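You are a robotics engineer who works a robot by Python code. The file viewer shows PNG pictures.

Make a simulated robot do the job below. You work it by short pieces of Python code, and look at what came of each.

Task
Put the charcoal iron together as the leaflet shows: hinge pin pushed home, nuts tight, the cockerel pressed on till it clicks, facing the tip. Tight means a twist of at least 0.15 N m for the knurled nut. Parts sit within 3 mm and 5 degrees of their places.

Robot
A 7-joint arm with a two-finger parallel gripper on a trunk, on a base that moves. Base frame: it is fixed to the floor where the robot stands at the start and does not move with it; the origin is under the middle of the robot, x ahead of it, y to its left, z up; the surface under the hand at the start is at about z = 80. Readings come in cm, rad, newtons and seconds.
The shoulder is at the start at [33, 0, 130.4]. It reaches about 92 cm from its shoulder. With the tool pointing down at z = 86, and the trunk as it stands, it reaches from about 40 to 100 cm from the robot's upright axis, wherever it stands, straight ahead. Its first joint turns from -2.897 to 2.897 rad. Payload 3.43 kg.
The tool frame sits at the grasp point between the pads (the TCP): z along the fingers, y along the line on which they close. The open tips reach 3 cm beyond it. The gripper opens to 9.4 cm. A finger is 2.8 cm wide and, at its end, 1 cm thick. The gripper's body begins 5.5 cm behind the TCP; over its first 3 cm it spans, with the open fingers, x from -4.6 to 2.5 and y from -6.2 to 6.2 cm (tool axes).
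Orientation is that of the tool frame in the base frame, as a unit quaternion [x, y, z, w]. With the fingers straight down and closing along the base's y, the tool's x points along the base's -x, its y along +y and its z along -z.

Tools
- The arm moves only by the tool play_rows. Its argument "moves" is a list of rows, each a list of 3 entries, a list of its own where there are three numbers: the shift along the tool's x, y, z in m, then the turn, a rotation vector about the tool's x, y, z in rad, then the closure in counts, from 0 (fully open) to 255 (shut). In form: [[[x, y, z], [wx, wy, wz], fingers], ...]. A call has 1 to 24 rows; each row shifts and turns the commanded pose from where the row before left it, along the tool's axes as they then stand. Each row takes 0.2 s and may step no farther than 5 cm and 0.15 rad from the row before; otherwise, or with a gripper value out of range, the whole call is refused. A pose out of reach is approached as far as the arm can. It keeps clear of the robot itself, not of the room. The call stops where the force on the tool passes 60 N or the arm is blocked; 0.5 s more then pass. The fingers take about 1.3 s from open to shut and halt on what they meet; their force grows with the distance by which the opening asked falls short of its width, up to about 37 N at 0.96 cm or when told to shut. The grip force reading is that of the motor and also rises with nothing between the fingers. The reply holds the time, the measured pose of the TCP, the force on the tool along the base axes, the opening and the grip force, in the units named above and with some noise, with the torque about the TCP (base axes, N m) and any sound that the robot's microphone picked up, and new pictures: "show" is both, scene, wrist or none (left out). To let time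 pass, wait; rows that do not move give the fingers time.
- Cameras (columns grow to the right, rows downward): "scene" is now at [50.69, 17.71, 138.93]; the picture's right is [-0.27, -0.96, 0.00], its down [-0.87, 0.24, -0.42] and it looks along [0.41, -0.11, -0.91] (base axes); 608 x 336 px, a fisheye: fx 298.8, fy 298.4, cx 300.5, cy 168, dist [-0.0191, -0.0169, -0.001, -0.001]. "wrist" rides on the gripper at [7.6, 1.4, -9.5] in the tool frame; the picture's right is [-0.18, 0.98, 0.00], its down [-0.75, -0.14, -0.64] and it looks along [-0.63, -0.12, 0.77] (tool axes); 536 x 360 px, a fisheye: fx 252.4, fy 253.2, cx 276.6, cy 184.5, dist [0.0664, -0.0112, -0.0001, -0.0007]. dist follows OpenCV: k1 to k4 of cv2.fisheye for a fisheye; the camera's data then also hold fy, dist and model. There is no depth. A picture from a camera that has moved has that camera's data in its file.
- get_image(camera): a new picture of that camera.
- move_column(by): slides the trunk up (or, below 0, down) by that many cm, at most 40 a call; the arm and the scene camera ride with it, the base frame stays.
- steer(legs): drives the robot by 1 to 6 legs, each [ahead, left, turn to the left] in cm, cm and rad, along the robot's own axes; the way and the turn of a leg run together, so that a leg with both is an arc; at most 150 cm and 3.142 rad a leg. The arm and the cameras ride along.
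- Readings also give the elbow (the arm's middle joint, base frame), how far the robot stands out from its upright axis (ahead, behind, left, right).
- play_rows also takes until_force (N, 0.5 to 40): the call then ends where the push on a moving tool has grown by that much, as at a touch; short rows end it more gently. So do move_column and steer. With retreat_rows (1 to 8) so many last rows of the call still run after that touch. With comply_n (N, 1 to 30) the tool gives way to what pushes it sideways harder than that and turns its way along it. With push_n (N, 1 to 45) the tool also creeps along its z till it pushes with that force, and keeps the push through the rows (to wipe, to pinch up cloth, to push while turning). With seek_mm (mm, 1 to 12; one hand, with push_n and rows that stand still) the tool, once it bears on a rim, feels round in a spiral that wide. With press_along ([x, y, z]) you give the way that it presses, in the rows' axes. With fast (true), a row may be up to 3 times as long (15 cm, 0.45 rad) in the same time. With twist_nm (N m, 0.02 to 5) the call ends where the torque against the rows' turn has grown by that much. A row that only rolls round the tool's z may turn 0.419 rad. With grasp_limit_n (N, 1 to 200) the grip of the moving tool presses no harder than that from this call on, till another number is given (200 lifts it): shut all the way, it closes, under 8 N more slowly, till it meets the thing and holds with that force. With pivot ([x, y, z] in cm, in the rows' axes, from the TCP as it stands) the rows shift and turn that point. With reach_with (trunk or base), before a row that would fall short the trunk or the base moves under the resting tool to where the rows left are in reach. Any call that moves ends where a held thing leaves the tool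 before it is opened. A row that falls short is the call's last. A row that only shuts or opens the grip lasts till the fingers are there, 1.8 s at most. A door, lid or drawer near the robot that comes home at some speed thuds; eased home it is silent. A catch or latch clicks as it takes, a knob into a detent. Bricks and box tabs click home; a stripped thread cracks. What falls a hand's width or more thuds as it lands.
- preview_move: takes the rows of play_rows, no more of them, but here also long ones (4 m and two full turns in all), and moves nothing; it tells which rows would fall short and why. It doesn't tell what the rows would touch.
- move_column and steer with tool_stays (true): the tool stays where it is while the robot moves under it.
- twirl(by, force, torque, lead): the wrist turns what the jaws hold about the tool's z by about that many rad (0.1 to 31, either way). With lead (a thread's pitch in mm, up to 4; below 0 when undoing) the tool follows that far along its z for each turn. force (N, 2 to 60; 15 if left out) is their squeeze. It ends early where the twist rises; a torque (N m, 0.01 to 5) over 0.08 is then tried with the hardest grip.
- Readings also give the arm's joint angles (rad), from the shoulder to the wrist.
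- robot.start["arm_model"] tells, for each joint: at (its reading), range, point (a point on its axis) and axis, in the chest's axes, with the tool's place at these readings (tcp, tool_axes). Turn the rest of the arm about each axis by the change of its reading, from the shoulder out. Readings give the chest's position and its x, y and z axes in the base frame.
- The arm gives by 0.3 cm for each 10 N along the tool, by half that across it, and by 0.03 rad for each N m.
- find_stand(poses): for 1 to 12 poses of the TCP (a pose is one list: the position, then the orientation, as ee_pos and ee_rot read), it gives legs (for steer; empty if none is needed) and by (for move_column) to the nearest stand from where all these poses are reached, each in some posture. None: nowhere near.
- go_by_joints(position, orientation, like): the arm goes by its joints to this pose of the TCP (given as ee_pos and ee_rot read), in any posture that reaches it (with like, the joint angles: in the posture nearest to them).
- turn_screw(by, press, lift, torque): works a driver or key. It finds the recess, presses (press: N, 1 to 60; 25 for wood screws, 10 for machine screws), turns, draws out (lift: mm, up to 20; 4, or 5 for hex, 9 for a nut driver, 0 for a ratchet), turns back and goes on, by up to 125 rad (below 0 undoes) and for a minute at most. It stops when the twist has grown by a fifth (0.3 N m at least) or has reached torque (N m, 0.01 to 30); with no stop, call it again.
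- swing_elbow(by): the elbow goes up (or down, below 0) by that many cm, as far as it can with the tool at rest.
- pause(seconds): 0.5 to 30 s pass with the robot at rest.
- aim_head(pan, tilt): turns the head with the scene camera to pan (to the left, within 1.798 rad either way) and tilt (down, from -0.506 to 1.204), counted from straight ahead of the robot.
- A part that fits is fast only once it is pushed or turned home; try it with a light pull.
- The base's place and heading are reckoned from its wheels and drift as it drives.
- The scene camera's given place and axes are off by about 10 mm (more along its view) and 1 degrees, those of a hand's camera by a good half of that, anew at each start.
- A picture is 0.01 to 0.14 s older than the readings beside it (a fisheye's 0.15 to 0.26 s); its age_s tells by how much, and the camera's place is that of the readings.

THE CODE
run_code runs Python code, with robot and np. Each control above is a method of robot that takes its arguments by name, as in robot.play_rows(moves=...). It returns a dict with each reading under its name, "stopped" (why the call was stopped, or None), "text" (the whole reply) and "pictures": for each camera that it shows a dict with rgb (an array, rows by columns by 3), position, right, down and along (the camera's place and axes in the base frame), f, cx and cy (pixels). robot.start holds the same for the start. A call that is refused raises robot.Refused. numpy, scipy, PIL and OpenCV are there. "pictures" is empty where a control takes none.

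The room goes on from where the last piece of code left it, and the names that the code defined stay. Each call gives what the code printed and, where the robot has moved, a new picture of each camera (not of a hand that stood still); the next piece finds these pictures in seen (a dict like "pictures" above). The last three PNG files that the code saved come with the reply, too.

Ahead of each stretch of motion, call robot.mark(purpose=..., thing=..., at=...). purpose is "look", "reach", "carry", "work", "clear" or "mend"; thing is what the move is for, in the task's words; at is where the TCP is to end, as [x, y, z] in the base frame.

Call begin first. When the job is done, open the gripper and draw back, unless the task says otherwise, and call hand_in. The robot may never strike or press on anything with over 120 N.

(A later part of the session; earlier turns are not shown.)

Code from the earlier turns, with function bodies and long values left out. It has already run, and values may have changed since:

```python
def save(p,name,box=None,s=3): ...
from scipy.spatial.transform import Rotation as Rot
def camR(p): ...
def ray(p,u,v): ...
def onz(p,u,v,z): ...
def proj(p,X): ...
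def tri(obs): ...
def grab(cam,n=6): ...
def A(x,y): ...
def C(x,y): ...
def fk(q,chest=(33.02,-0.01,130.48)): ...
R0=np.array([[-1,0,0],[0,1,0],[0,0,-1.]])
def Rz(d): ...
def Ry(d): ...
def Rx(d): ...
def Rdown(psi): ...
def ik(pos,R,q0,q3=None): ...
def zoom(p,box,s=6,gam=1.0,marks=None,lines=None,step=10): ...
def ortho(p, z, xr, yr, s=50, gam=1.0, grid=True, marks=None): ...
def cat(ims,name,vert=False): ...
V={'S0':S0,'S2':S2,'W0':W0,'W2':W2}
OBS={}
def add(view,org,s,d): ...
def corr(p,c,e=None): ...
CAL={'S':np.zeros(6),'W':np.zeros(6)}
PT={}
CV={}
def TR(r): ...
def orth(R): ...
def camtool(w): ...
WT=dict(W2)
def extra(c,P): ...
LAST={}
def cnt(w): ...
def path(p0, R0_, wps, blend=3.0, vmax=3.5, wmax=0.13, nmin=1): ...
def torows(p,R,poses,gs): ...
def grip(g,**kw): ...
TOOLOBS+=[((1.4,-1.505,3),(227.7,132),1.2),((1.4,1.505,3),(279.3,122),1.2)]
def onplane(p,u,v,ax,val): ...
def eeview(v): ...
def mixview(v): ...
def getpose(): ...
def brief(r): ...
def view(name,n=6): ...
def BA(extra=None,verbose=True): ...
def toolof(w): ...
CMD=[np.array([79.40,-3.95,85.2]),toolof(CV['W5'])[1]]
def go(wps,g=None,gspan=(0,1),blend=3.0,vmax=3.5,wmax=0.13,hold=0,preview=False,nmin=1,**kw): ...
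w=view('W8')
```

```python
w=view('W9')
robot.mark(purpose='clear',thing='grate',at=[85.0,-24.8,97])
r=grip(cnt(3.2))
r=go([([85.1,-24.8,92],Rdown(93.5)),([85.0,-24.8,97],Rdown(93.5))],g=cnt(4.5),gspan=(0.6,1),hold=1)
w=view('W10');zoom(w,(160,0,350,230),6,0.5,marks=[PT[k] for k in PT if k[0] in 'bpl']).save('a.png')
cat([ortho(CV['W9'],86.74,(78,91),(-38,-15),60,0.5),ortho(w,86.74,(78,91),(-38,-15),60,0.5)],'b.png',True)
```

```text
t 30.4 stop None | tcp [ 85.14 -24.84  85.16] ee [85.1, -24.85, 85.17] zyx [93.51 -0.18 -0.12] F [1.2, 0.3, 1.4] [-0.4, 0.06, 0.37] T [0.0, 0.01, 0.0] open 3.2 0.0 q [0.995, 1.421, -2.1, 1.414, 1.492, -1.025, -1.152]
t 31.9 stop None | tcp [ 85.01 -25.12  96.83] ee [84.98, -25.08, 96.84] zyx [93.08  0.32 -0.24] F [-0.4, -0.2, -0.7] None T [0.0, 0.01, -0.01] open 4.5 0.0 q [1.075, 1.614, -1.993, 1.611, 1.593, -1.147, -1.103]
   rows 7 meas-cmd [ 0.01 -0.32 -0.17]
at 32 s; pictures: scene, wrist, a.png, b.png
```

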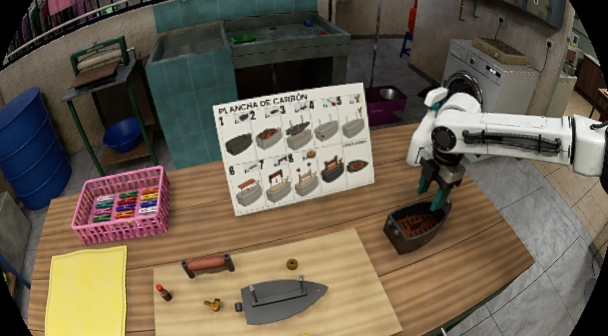

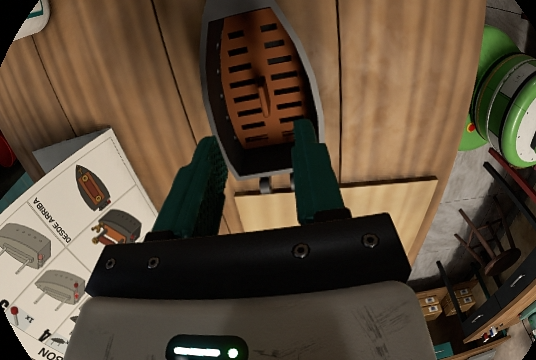

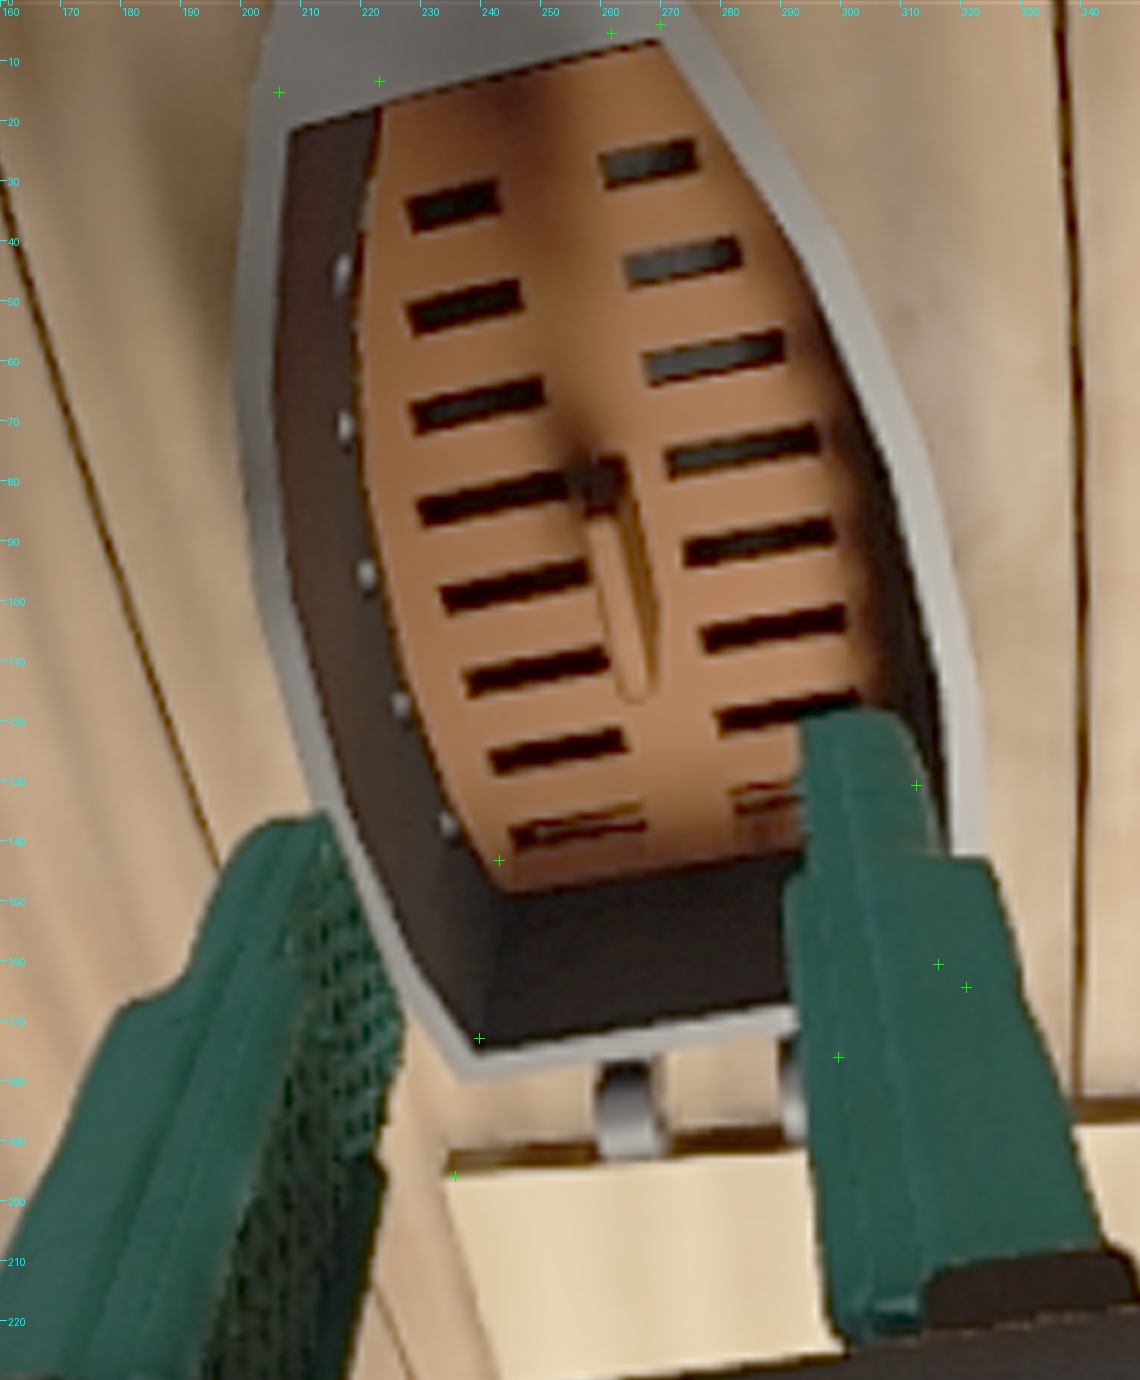

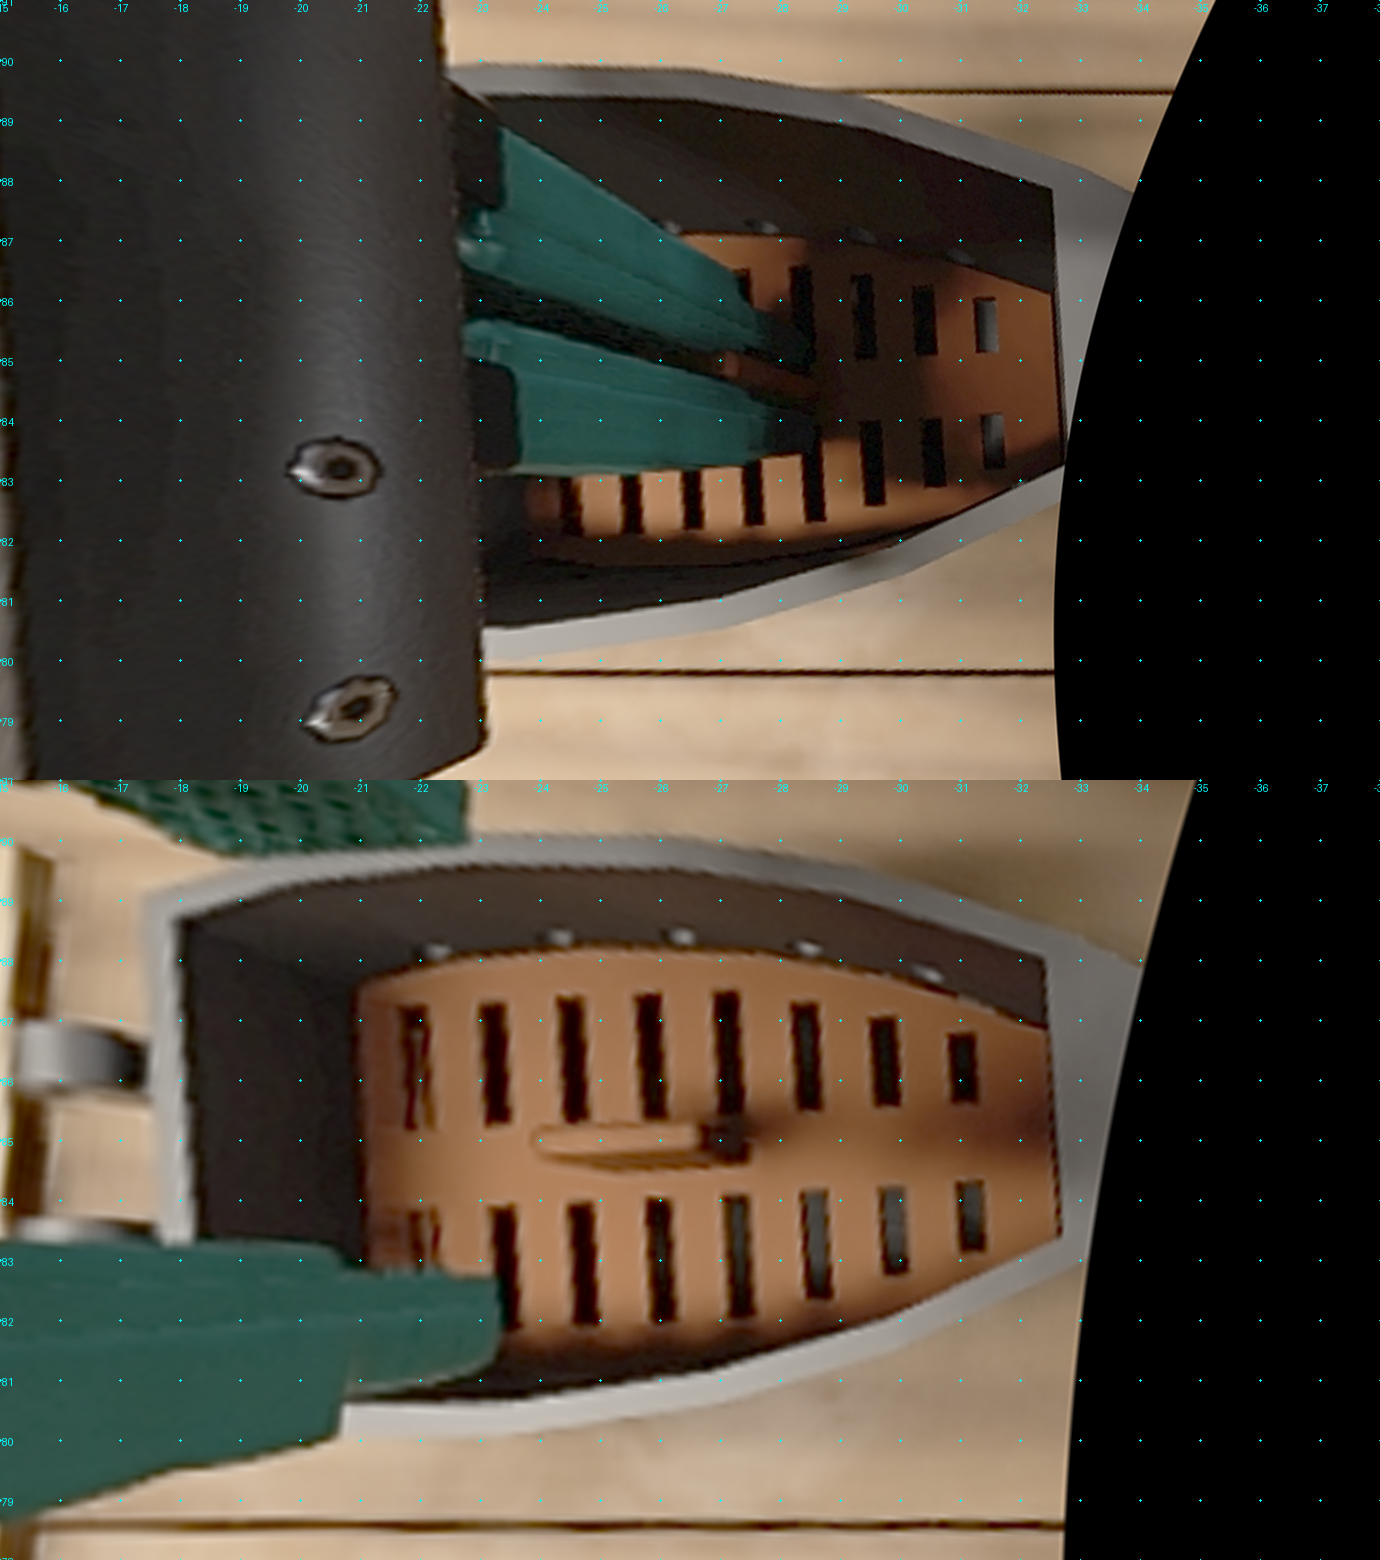

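```python
print(LAST['r']['chest position'],LAST['r']['robot x, y, heading'],LAST['r']['chest axes'])
add('W10',(160,0),6,{'b_frN':(660,37),'b_frF':(287,130),'b_inF':(474,1056),'b_topF':(461,1083),'board_fr':(444,1179)})
del OBS['board_fr']['S0']
cat([zoom(CV['W9'],(120,0,290,60),8,0.5,marks=[PT['b_frF'],PT['b_frN']]),zoom(CV['W9'],(400,215,500,260),8,0.7,marks=[PT['board_nr']]),zoom(CV['W10'],(380,160,480,205),8,0.7,marks=[PT['board_nr']])],'a.png',True)
print([ (k,PT[k].round(2)) for k in PT if k[:3] in('lid','stu')])
robot.mark(purpose='reach',thing='lid',at=[78.0,11.7,95.5])
r=go([([83,-12,98],Rdown(93)),([78.0,10,98],Rdown(92.3)),([78.0,11.7,95.5],Rdown(92.3))],g=cnt(3.8),hold=2)
w=view('W11');zoom(w,(150,0,380,230),6,0.7,marks=[PT[k] for k in PT if k[:3] in('lid','stu','nut')]).save('b.png')
```

```text
[33.01, -0.02, 130.59] [0.07, -0.26, 0.002] [[1.0, 0.0, -0.0002], [0.0, 1.0, 0.0001], [0.0002, -0.0001, 1.0]]
[('lidtip', array([77.69,  2.14, 81.87])), ('lidhole', array([77.73,  4.5 , 81.94])), ('lidN', array([74.1 , 21.36, 82.05])), ('lidF', array([82.53, 20.96, 82.14])), ('studF', array([77.89,  8.32, 90.7 ])), ('studR', array([78.27, 18.28, 90.62]))]
t 35.0 stop None | tcp [78.05 11.66 95.37] ee [78.02, 11.64, 95.39] zyx [92.12 -0.02 -0.24] F [-0.2, 0.3, 0.3] [-0.34, 0.24, -0.32] T [0.01, -0.01, 0.03] open 3.91 0.1 q [0.595, 1.559, -1.998, 2.049, 1.347, -1.201, -0.108]
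   rows 15 meas-cmd [ 0.05 -0.04 -0.13]
at 35 s; pictures: scene, wrist, a.png, b.png
```

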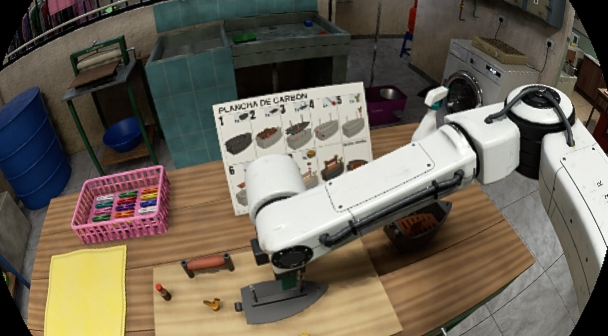

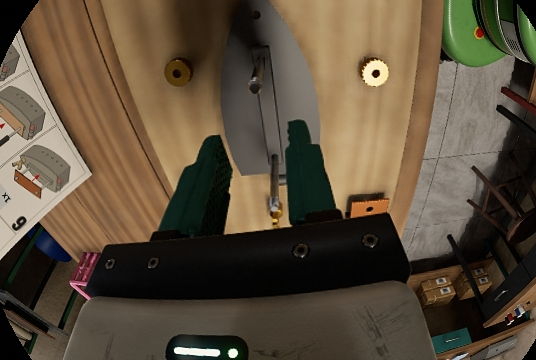

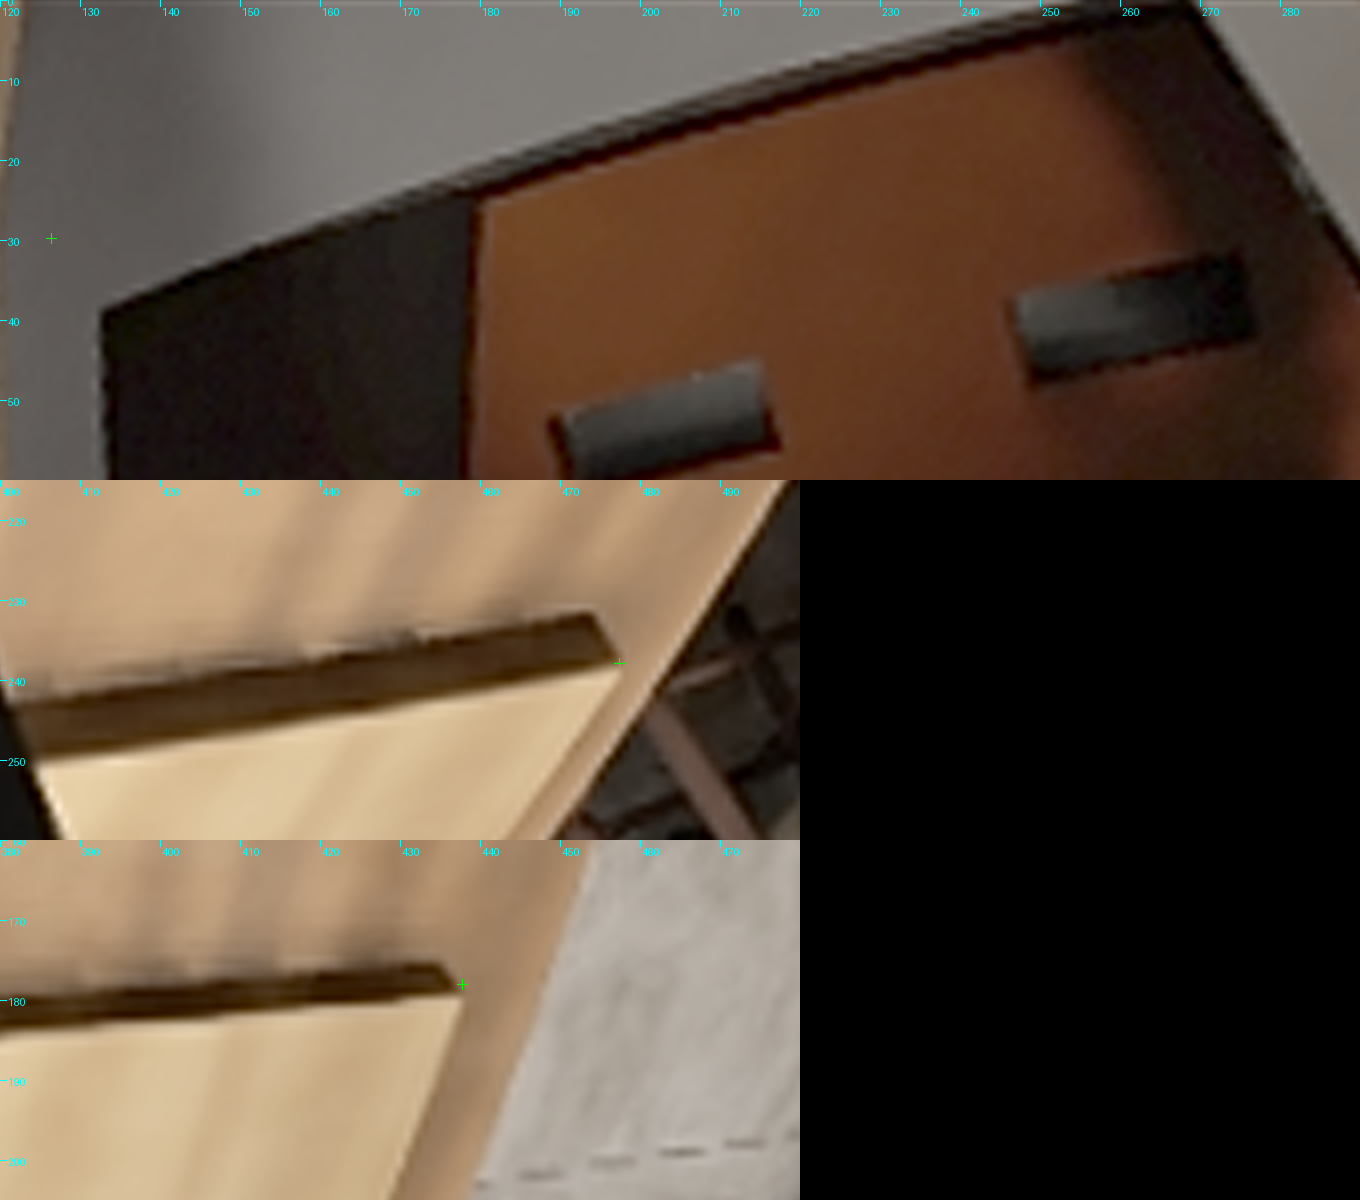

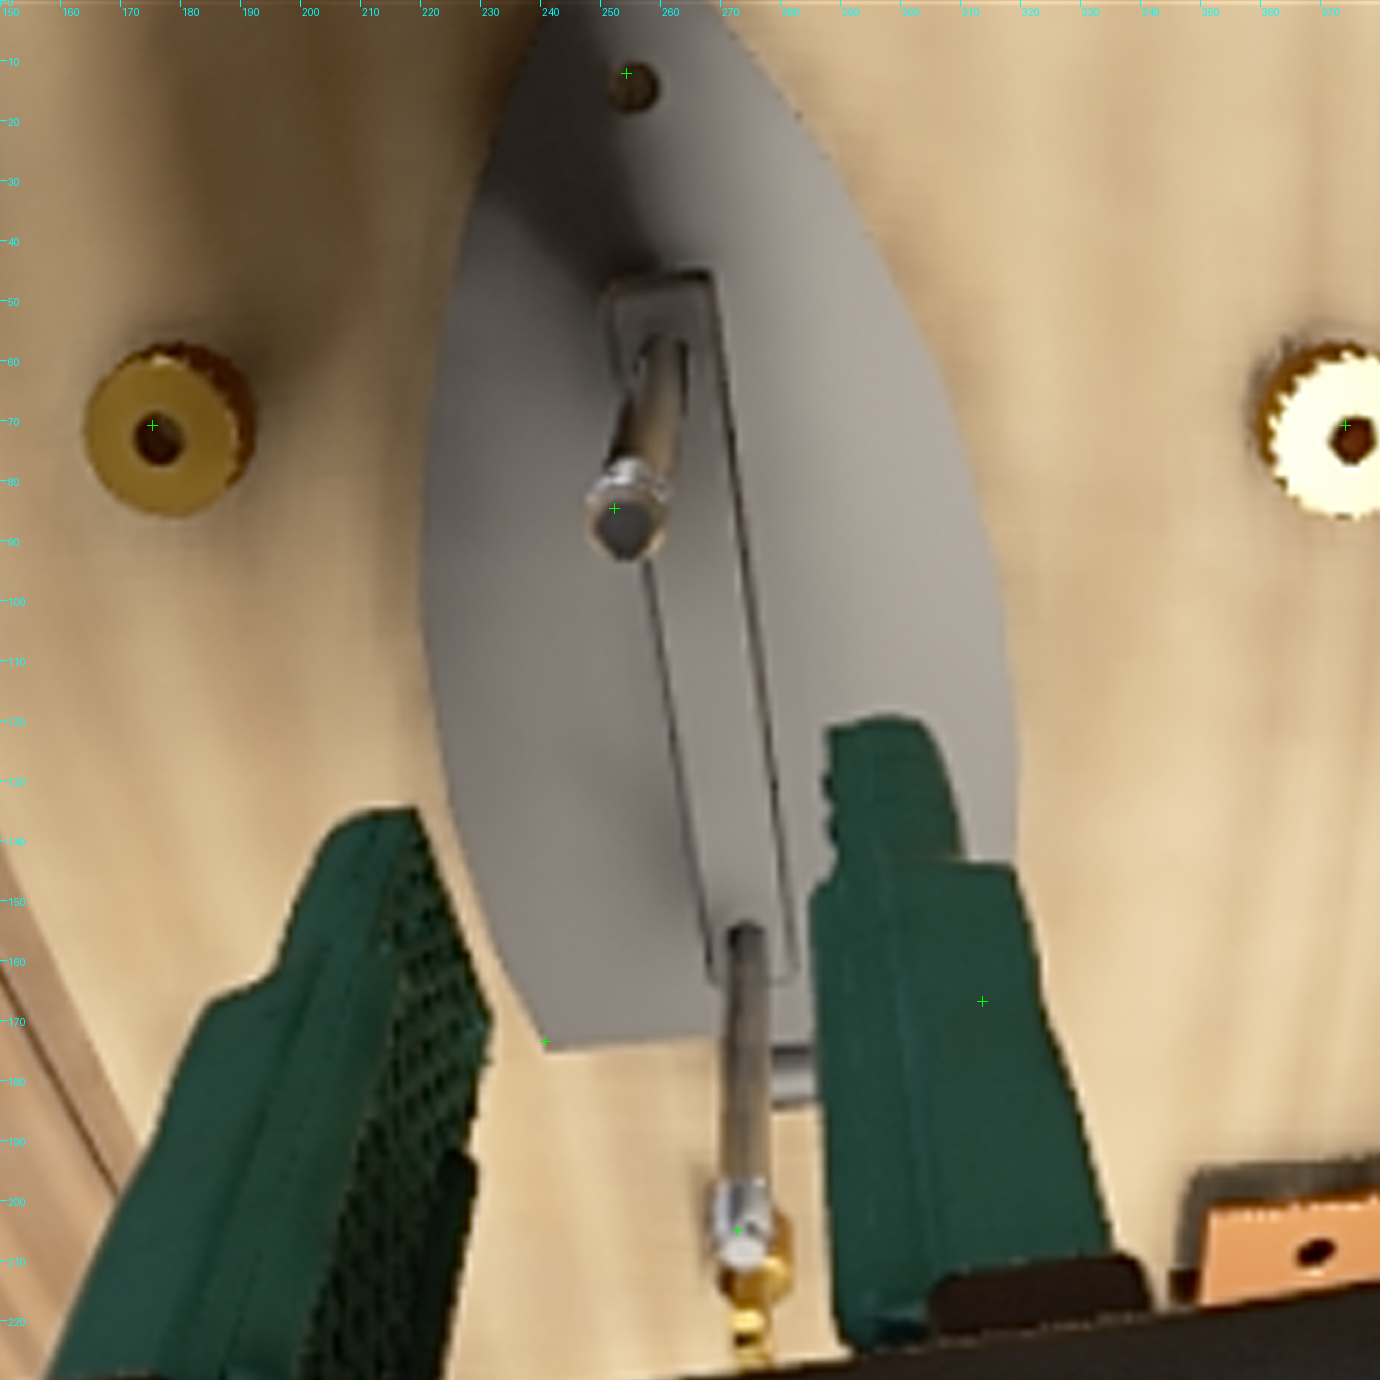

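```python
add('W11',(150,0),6,{'lidhole':(633,87),'studF':(625,526),'studR':(742,1250),'lidF':(546,1051),'nut2':(158,439),'nut1':(1353,439),'shR':(1315,1252)})
add('W9',(120,0),8,{'b_frF':(99,311)});add('W9',(400,215-60),8,{'board_nr':(624,666)});add('W10',(380,160-105),8,{'board_nr':(464,993)})
BA(extra,['b_','lug','post','lid','stud','nut','sh','h'])
for k in V:
    if k[0]=='W': p,R=toolof(CV[k]);print(k,p.round(2),(p-camtool(V[k])[0]).round(2),Rot.from_matrix(R@R0.T).as_euler('ZYX',degrees=True).round(2))
WC=corr(WT,CAL['W']);print([ (proj(WC,X)-uv).round(1) for X,uv,s in TOOLOBS],WC['position'])
cat([ortho(CV['W11'],82.0,(72,84),(0,25),60,0.7),ortho(CV['W2'],82.0,(72,84),(0,25),60,0.7)],'a.png',True)
```

```text
lidtip [77.62  2.18 82.  ] [0.06 0.05 0.14] err (0.2, 'W5')
lidhole [77.67  4.55 82.08] [0.06 0.05 0.13] err (0.5, 'S2')
lidN [74.03 21.4  82.19] [0.09 0.12 0.16] err (0.5, 'S0')
lidF [82.5  21.01 82.26] [0.09 0.11 0.15] err (0.5, 'W11')
studF [77.8   8.33 90.87] [0.06 0.06 0.11] err (0.6, 'S2')
studR [78.21 18.33 90.8 ] [0.08 0.11 0.13] err (0.6, 'W0')
nut2 [85.89  8.11 82.32] [0.08 0.06 0.12] err (0.3, 'W3')
hR [88.69 22.13 87.39] [0.12 0.13 0.16] err (0.4, 'S0')
nut1 [67.49 10.92 82.33] [0.07 0.07 0.13] err (0.4, 'S0')
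hL [89.09 32.14 87.37] [0.17 0.17 0.21] err (0.1, 'W0')
shR [66.99 28.8  82.61] [0.1  0.13 0.16] err (0.2, 'S0')
b_botN [ 80.4  -18.23  79.99] [0.06 0.07 0.12] err (0.5, 'W2')
b_topN [ 80.39 -18.14  86.85] [0.06 0.06 0.1 ] err (0.5, 'W3')
b_inN [ 80.84 -18.66  86.88] [0.05 0.05 0.1 ] err (0.5, 'S0')
b_inF [ 88.53 -18.18  86.87] [0.06 0.06 0.1 ] err (0.7, 'W0')
b_topF [ 88.87 -17.67  86.93] [0.06 0.06 0.12] err (0.3, 'W2')
b_tip [ 85.79 -36.92  86.88] [0.09 0.09 0.11] err (0.3, 'W0')
b_frN [ 83.29 -32.82  86.87] [0.07 0.06 0.1 ] err (0.4, 'W3')
postb [ 85.67 -34.72  86.94] [0.09 0.1  0.13] err (0.3, 'W3')
b_frF [ 87.91 -32.55  86.77] [0.07 0.06 0.11] err (0.5, 'W3')
postt [ 85.71 -34.54  88.54] [0.09 0.12 0.12] err (0.3, 'W5')
b_floorN [ 84.19 -32.8   81.14] [0.11 0.16 0.17] err (0.3, 'W3')
b_floorF [ 87.86 -32.64  81.09] [0.25 0.46 0.26] err (0.1, 'W5')
lugN [ 82.58 -17.06  87.  ] [0.12 0.15 0.14] err (0.3, 'W5')
b_botF [ 88.99 -17.65  80.09] [0.24 0.23 0.25] err (0.1, 'W5')
S [ 0.879 -0.543 -1.005  0.008 -0.004  0.005] 
W [ 1.0396  0.0803 -0.6089 -0.0036  0.0045  0.0062] [0.041 0.047 0.09  0.002 0.002 0.002] cost 52.5 224
W0 [ 63.54 -27.28 115.6 ] [0.05 0.   0.08] [-0.05 -0.   -0.03]
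W2 [ 78.01 -12.97 103.04] [-0.08  0.    0.06] [-0.2  -0.12  0.22]
W3 [79.4  -4.01 90.31] [0.03 0.09 0.04] [ 0.1   0.4  -0.27]
W4 [79.4  -3.91 86.1 ] [-0.    0.01  0.1 ] [ 0.13 -0.17  0.06]
W5 [79.4  -3.93 85.26] [-0.01 -0.02 -0.07] [ 0.2  -0.07  0.06]
W6 [ 85.   -24.92  92.23] [ 0.05  0.01 -0.03] [92.99  0.27  0.1 ]
W7 [ 84.89 -24.89  90.26] [ 0.02  0.07 -0.09] [93.53  0.29  0.1 ]
W8 [ 84.99 -24.88  90.2 ] [ 0.02  0.06 -0.09] [93.51  0.58 -0.03]
W9 [ 85.12 -24.8   85.16] [0.03 0.04 0.01] [93.52 -0.19 -0.15]
W10 [ 84.93 -25.19  96.68] [-0.08 -0.07 -0.15] [93.07  0.33 -0.21]
W11 [78.06 11.57 95.31] [ 0.01 -0.09 -0.06] [92.13 -0.   -0.24]
[array([0.9, 0.3]), array([0.2, 0.3]), array([-0.5,  0.4]), array([-0.5, -0.4]), array([0.3, 0. ]), array([-0.6,  0.6])] [  7.73253996   2.48238155 -10.01841984]
at 35 s; pictures: a.png
```

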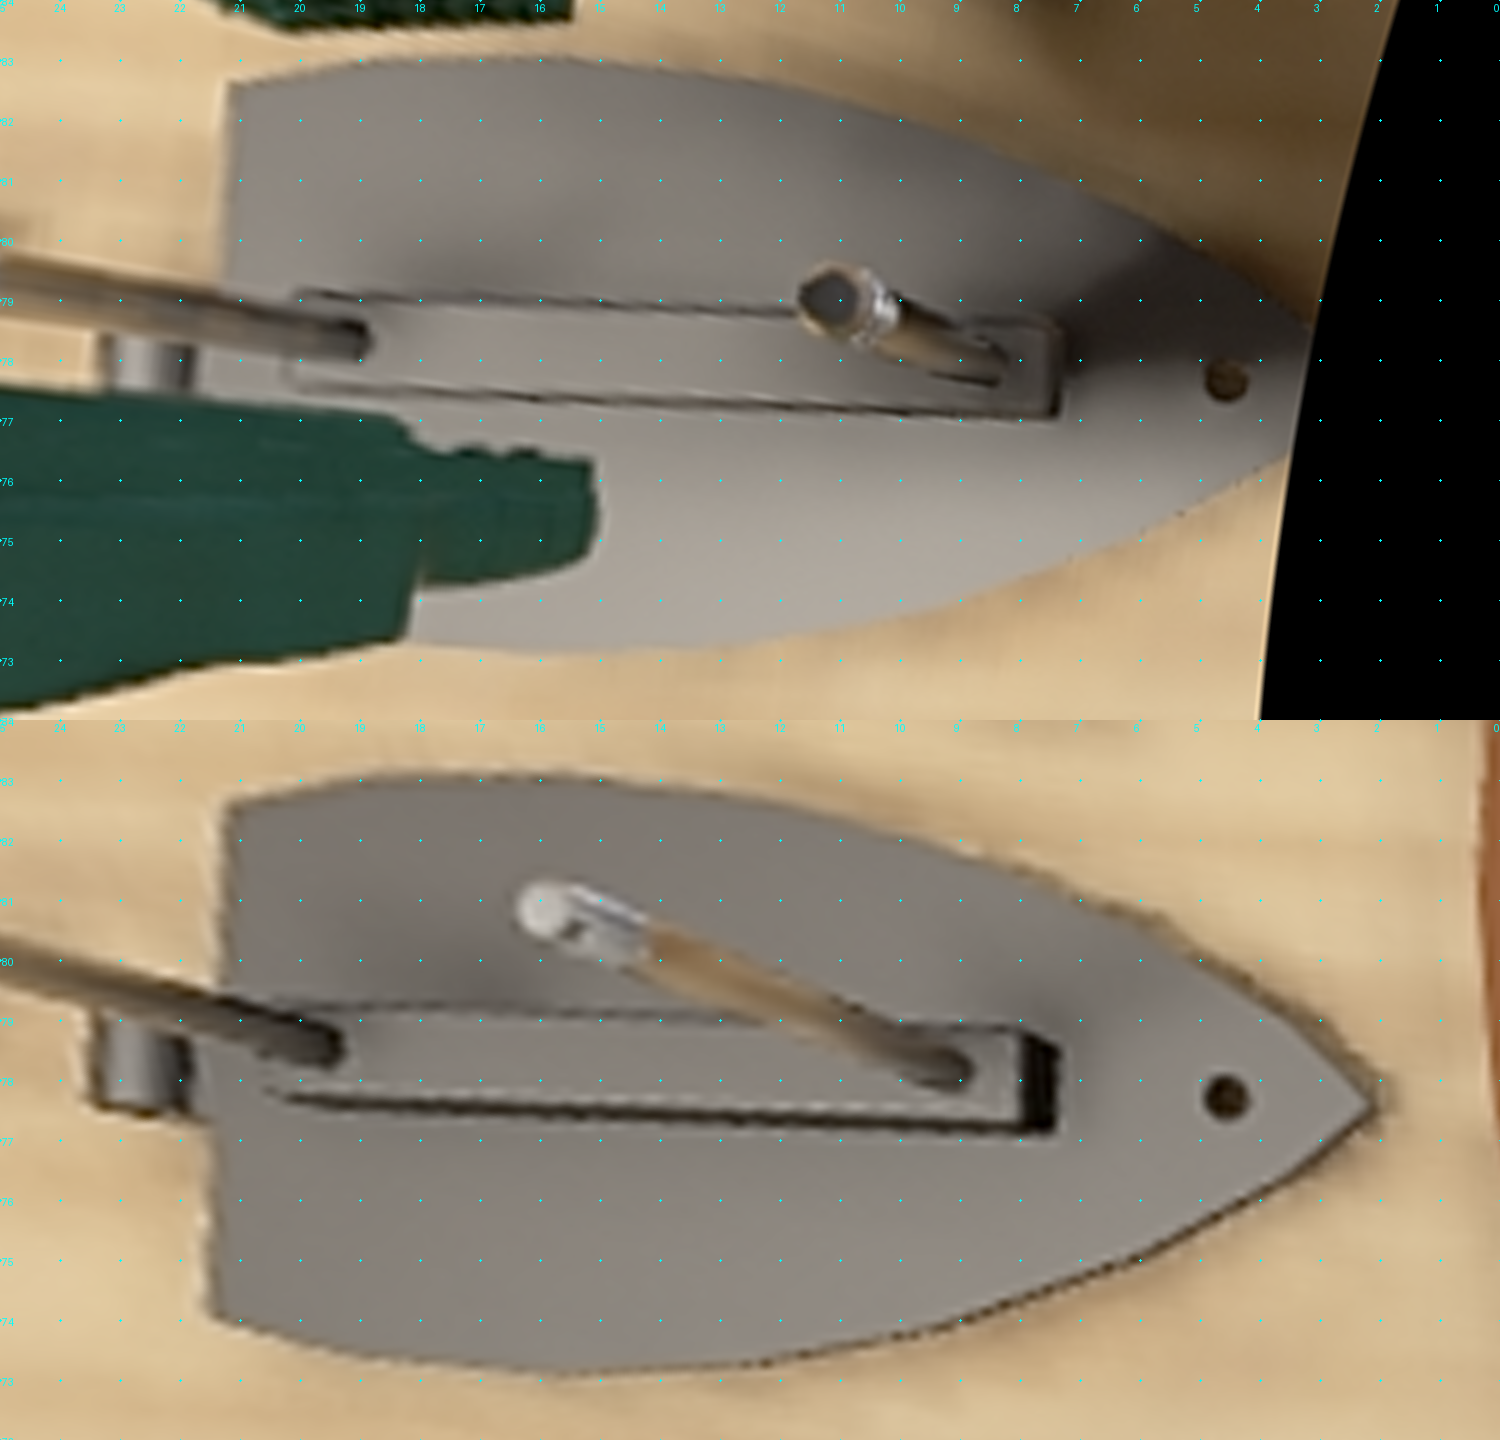

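```python
robot.mark(purpose='reach',thing='lid',at=[77.94,11.85,85.3])
r=go([([77.94,11.85,90],Rdown(87.85)),([77.94,11.85,85.3],Rdown(87.85))],vmax=2.2,hold=1)
w=view('W12')
r=grip(255)
w=view('W13');cat([zoom(CV['W12'],(160,0,360,240),4,0.6,marks=[PT[k] for k in PT if k[:3] in('lid','stu','nut')]),zoom(w,(160,0,360,240),4,0.6,marks=[PT[k] for k in PT if k[:3] in('lid','stu','nut')])],'a.png')
```

```text
t 36.8 stop None | tcp [78.1  11.78 85.22] ee [78.13, 11.75, 85.22] zyx [87.51  0.15  0.09] F [-0.7, 0.7, -0.7] None T [-0.04, 0.0, 0.01] open 3.91 0.0 q [0.546, 1.381, -2.129, 1.878, 1.187, -1.117, -0.051]
   rows 8 meas-cmd [ 0.16 -0.07 -0.08]
t 37.7 stop None | tcp [78.06 11.87 85.25] ee [78.07, 11.86, 85.25] zyx [87.73  0.02  0.25] F [-3.3, -0.4, 1.8] [-1.78, -0.24, 0.94] T [0.02, 0.05, 0.03] open 1.57 36.8 q [0.546, 1.379, -2.129, 1.88, 1.189, -1.119, -0.054]
at 38 s; pictures: scene, wrist, a.png
```

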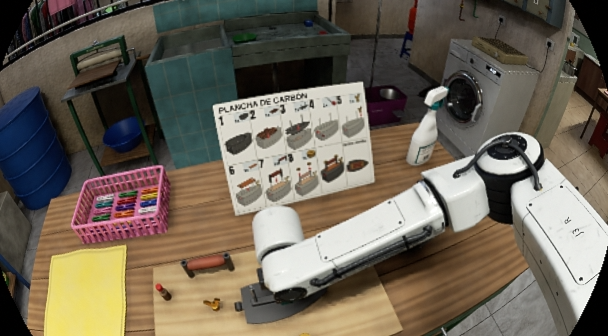

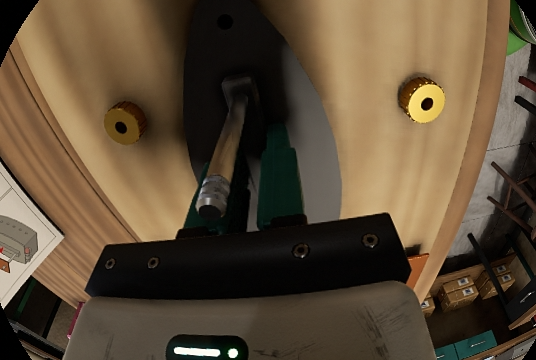

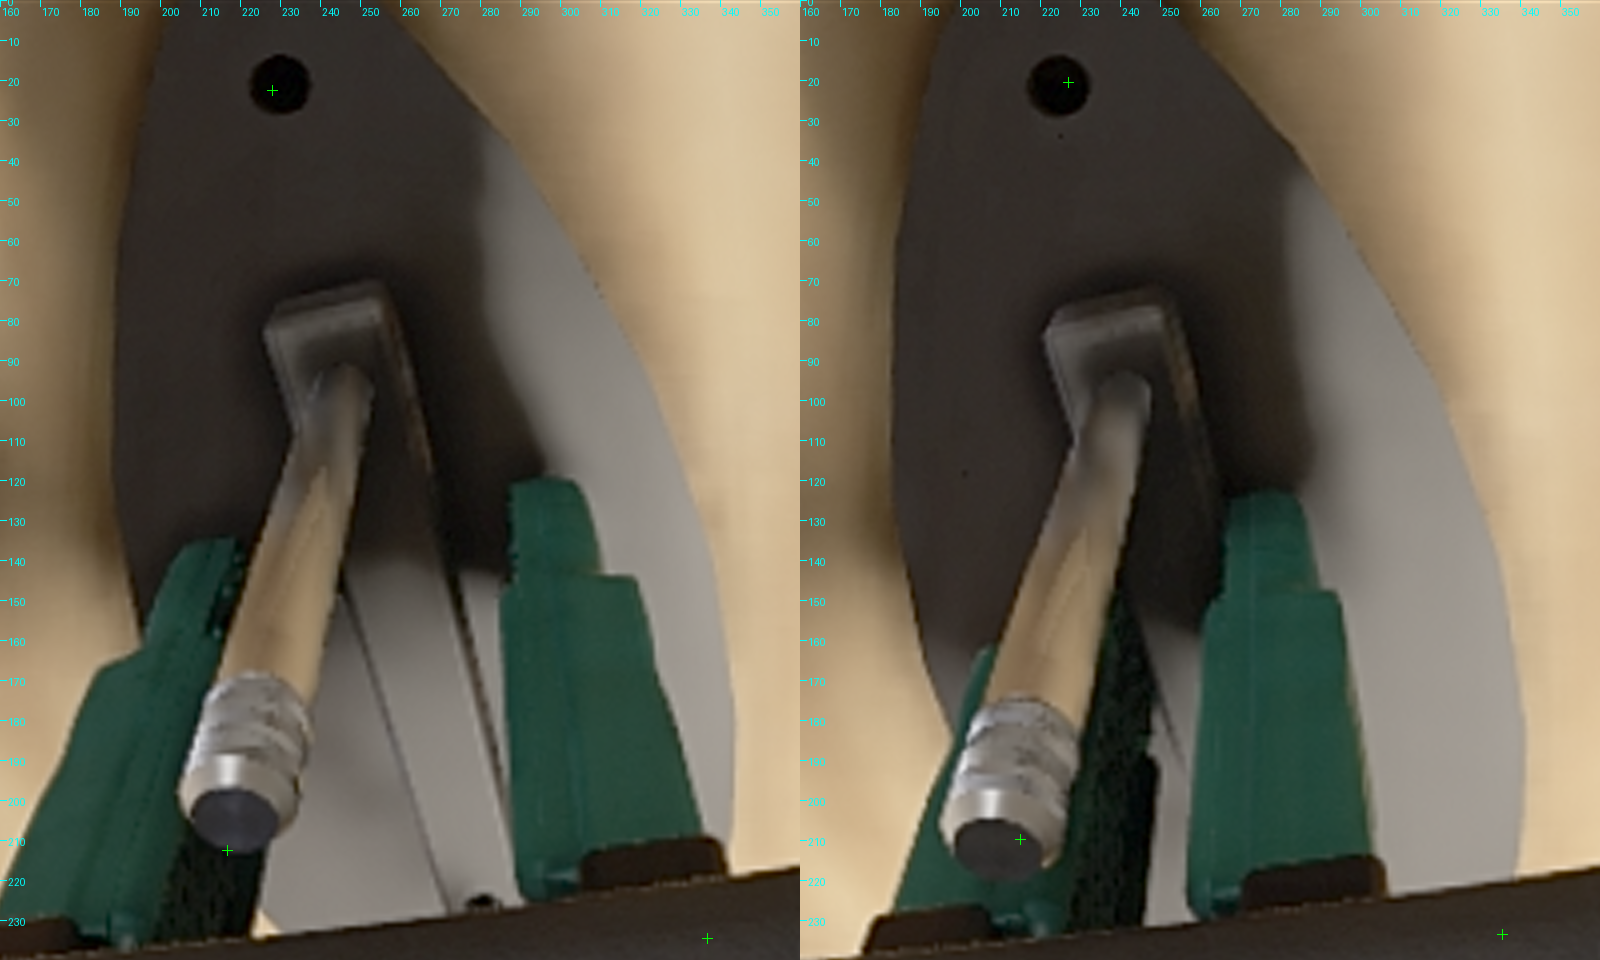

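```python
add('W12',(160,0),4,{'lidhole':(280,84),'studF':(234,820)})
robot.mark(purpose='carry',thing='lid',at=[85.23,-27.3,92.7])
r=go([([78.0,11.85,90.5],Rdown(87.85)),([79.5,4,95],Rdown(89)),([85.23,-27.3,95.5],Rdown(93.6)),([85.23,-27.3,92.7],Rdown(93.6))],hold=2)
w=view('W14');cat([zoom(w,(160,0,360,240),4,0.5,marks=[PT[k] for k in PT if k[:3] in('pos',)]),zoom(w,(200,0,250,50),16,0.5,marks=[PT['postt']])],'a.png')
```

```text
t 41.4 stop None | tcp [ 85.16 -27.29  92.74] ee [85.19, -27.3, 92.7] zyx [93.07  0.12 -0.12] F [-0.3, 0.0, -7.0] [0.35, 0.02, -7.38] T [-0.09, -0.03, 0.0] open 1.58 37.5 q [1.052, 1.555, -2.047, 1.497, 1.587, -1.091, -1.18]
   rows 18 meas-cmd [-0.07  0.01  0.04]
at 41 s; pictures: scene, wrist, a.png
```

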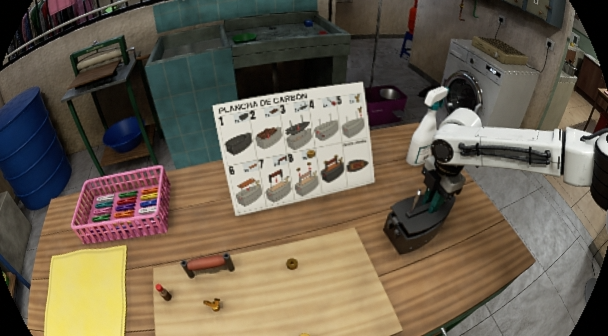

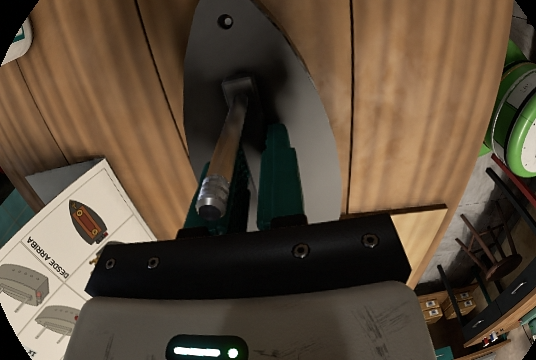

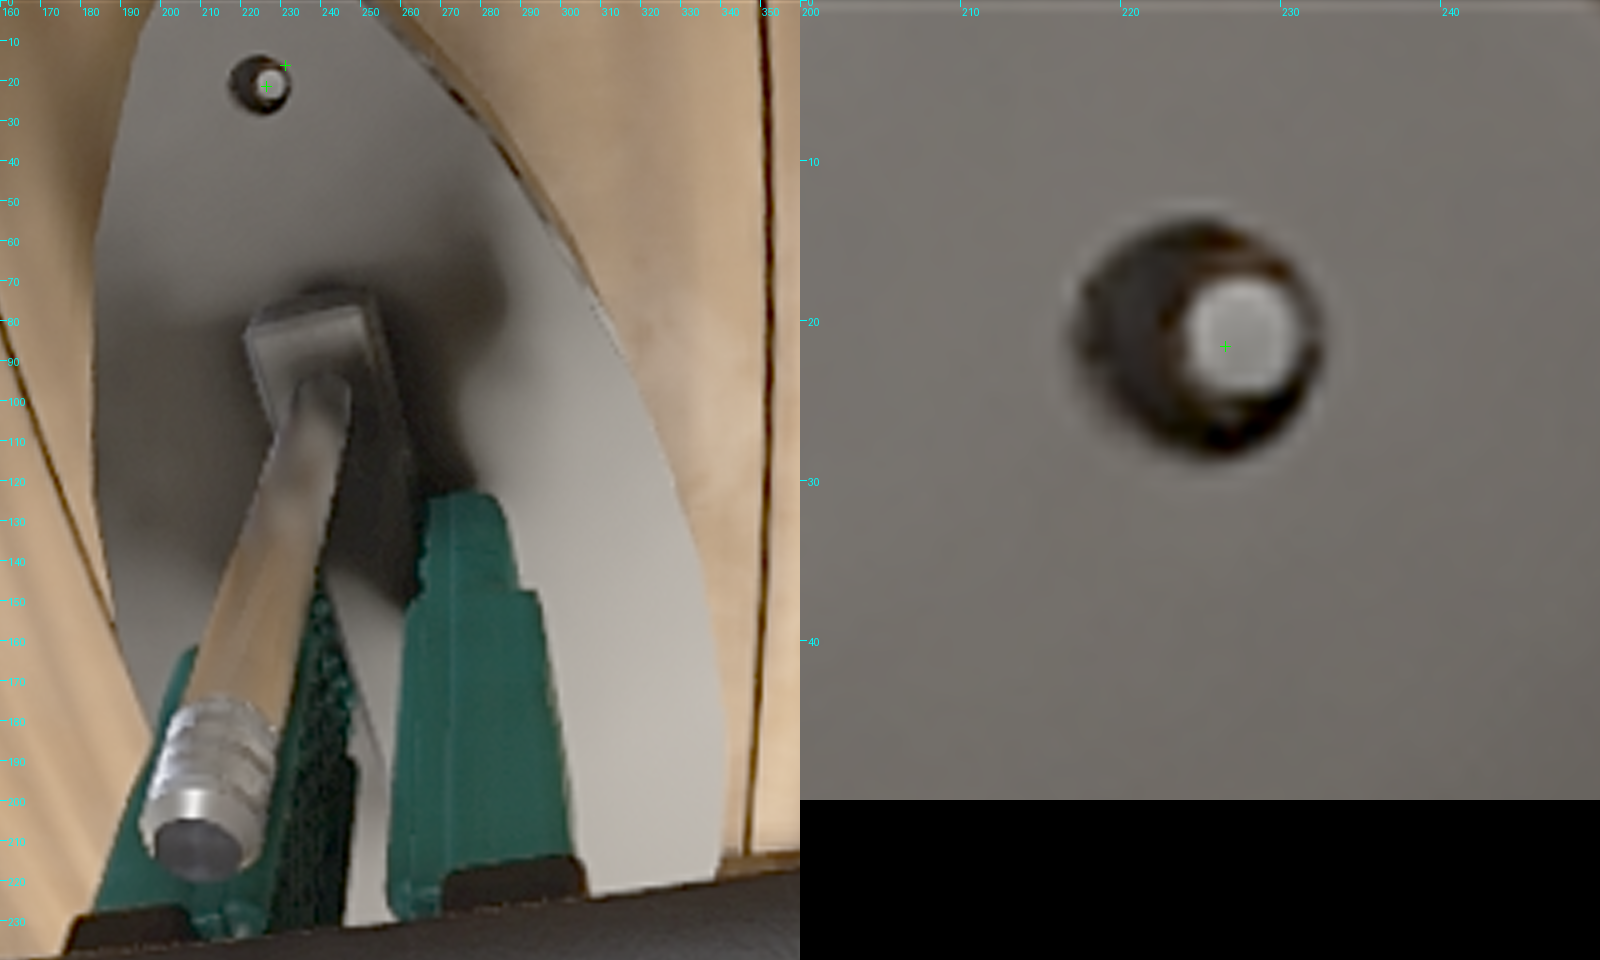

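```python
w=CV['W14'];p,R=toolof(w)
hT=onplane(WC,224.7,21.2,2,3.15);sT=onplane(WC,160+198/4,847/4,2,3.15-8.78);print(hT,sT)
hole=p+R@hT;post=onz(w,227.7,21,88.54);print(hole,post,post-hole)
kn=p+R@np.array([hT[0]-17.6,0,3.5]);print('knuckle',kn,'target',np.array([84.63,-17.9])+0.9*np.array([-.062,.998]))
s=view('S14');zoom(s,(375,180,455,260),12,0.5).save('a.png')
```

```text
[ 7.34359702 -0.03227259  3.15      ] [ 3.52701814 -0.02428027 -5.63      ]
[ 85.5970466  -34.62645792  89.60487018] [ 85.64341014 -34.56521731  88.54      ] [ 0.04636353  0.06124061 -1.06487018]
knuckle [ 84.62176893 -17.05426421  89.21707732] target [ 84.5742 -17.0018]
at 41 s; pictures: a.png
```

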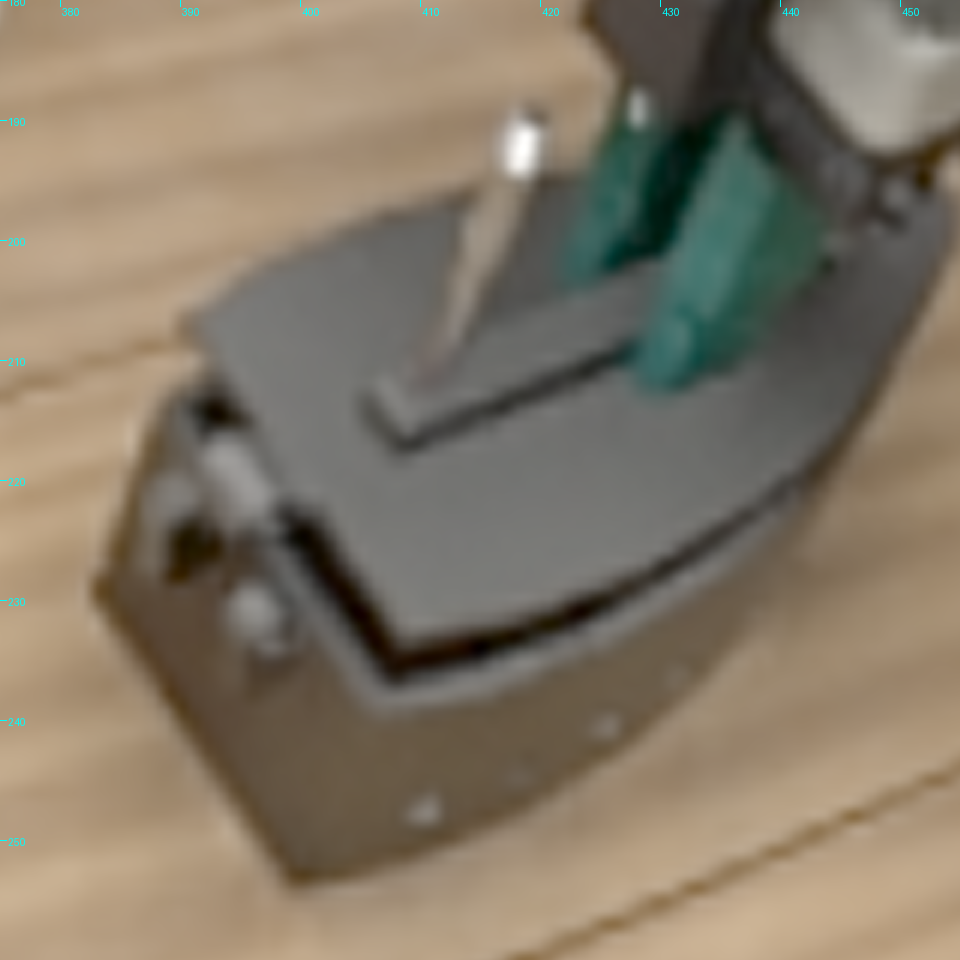

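```python
add('W14',(0,0),1,{'postt':(227.7,21)})
def settle_cmd(p0,p1,R):
    # after a force stop the commanded pose lies on the row's line, as far as the tool got
    p0=np.array(p0,float);d=np.array(p1,float)-p0;d/=np.linalg.norm(d);CMD[:]=[p0+d*((getpose()[0]-p0)@d),R]
robot.mark(purpose='carry',thing='lid',at=[85.26,-27.24,90.4])
r=go([([85.26,-27.24,92.5],Rdown(93.65)),([85.26,-27.24,90.1],Rdown(93.65))],vmax=0.35,blend=0.02,until_force=7)
if r['stopped']: settle_cmd([85.26,-27.24,92.5],[85.26,-27.24,90.1],Rdown(93.65))
w=view('W15');cat([zoom(w,(160,0,360,240),4,0.5),zoom(w,(200,0,250,50),16,0.5,marks=[PT['postt']])],'a.png')
s=view('S15');zoom(s,(375,180,455,260),12,0.5).save('b.png')
```

```text
t 43.3 stop stopped in row 7: the force on the tool changed by as much as was asked; the commanded pose now lies on the row's line, as far along as the tool got | tcp [ 85.21 -27.38  91.56] ee [85.27, -27.37, 91.55] zyx [93.26 -0.49 -0.06] F [0.5, 1.1, -6.3] None T [-0.14, 0.0, 0.0] open 1.58 37.1 q [1.047, 1.527, -2.046, 1.468, 1.583, -1.091, -1.203]
   >> stopped in row 7: the force on the tool changed by as much as was asked; the commanded pose now lies on the row's line, as far along as the tool got
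at 43 s; pictures: scene, wrist, a.png, b.png
```

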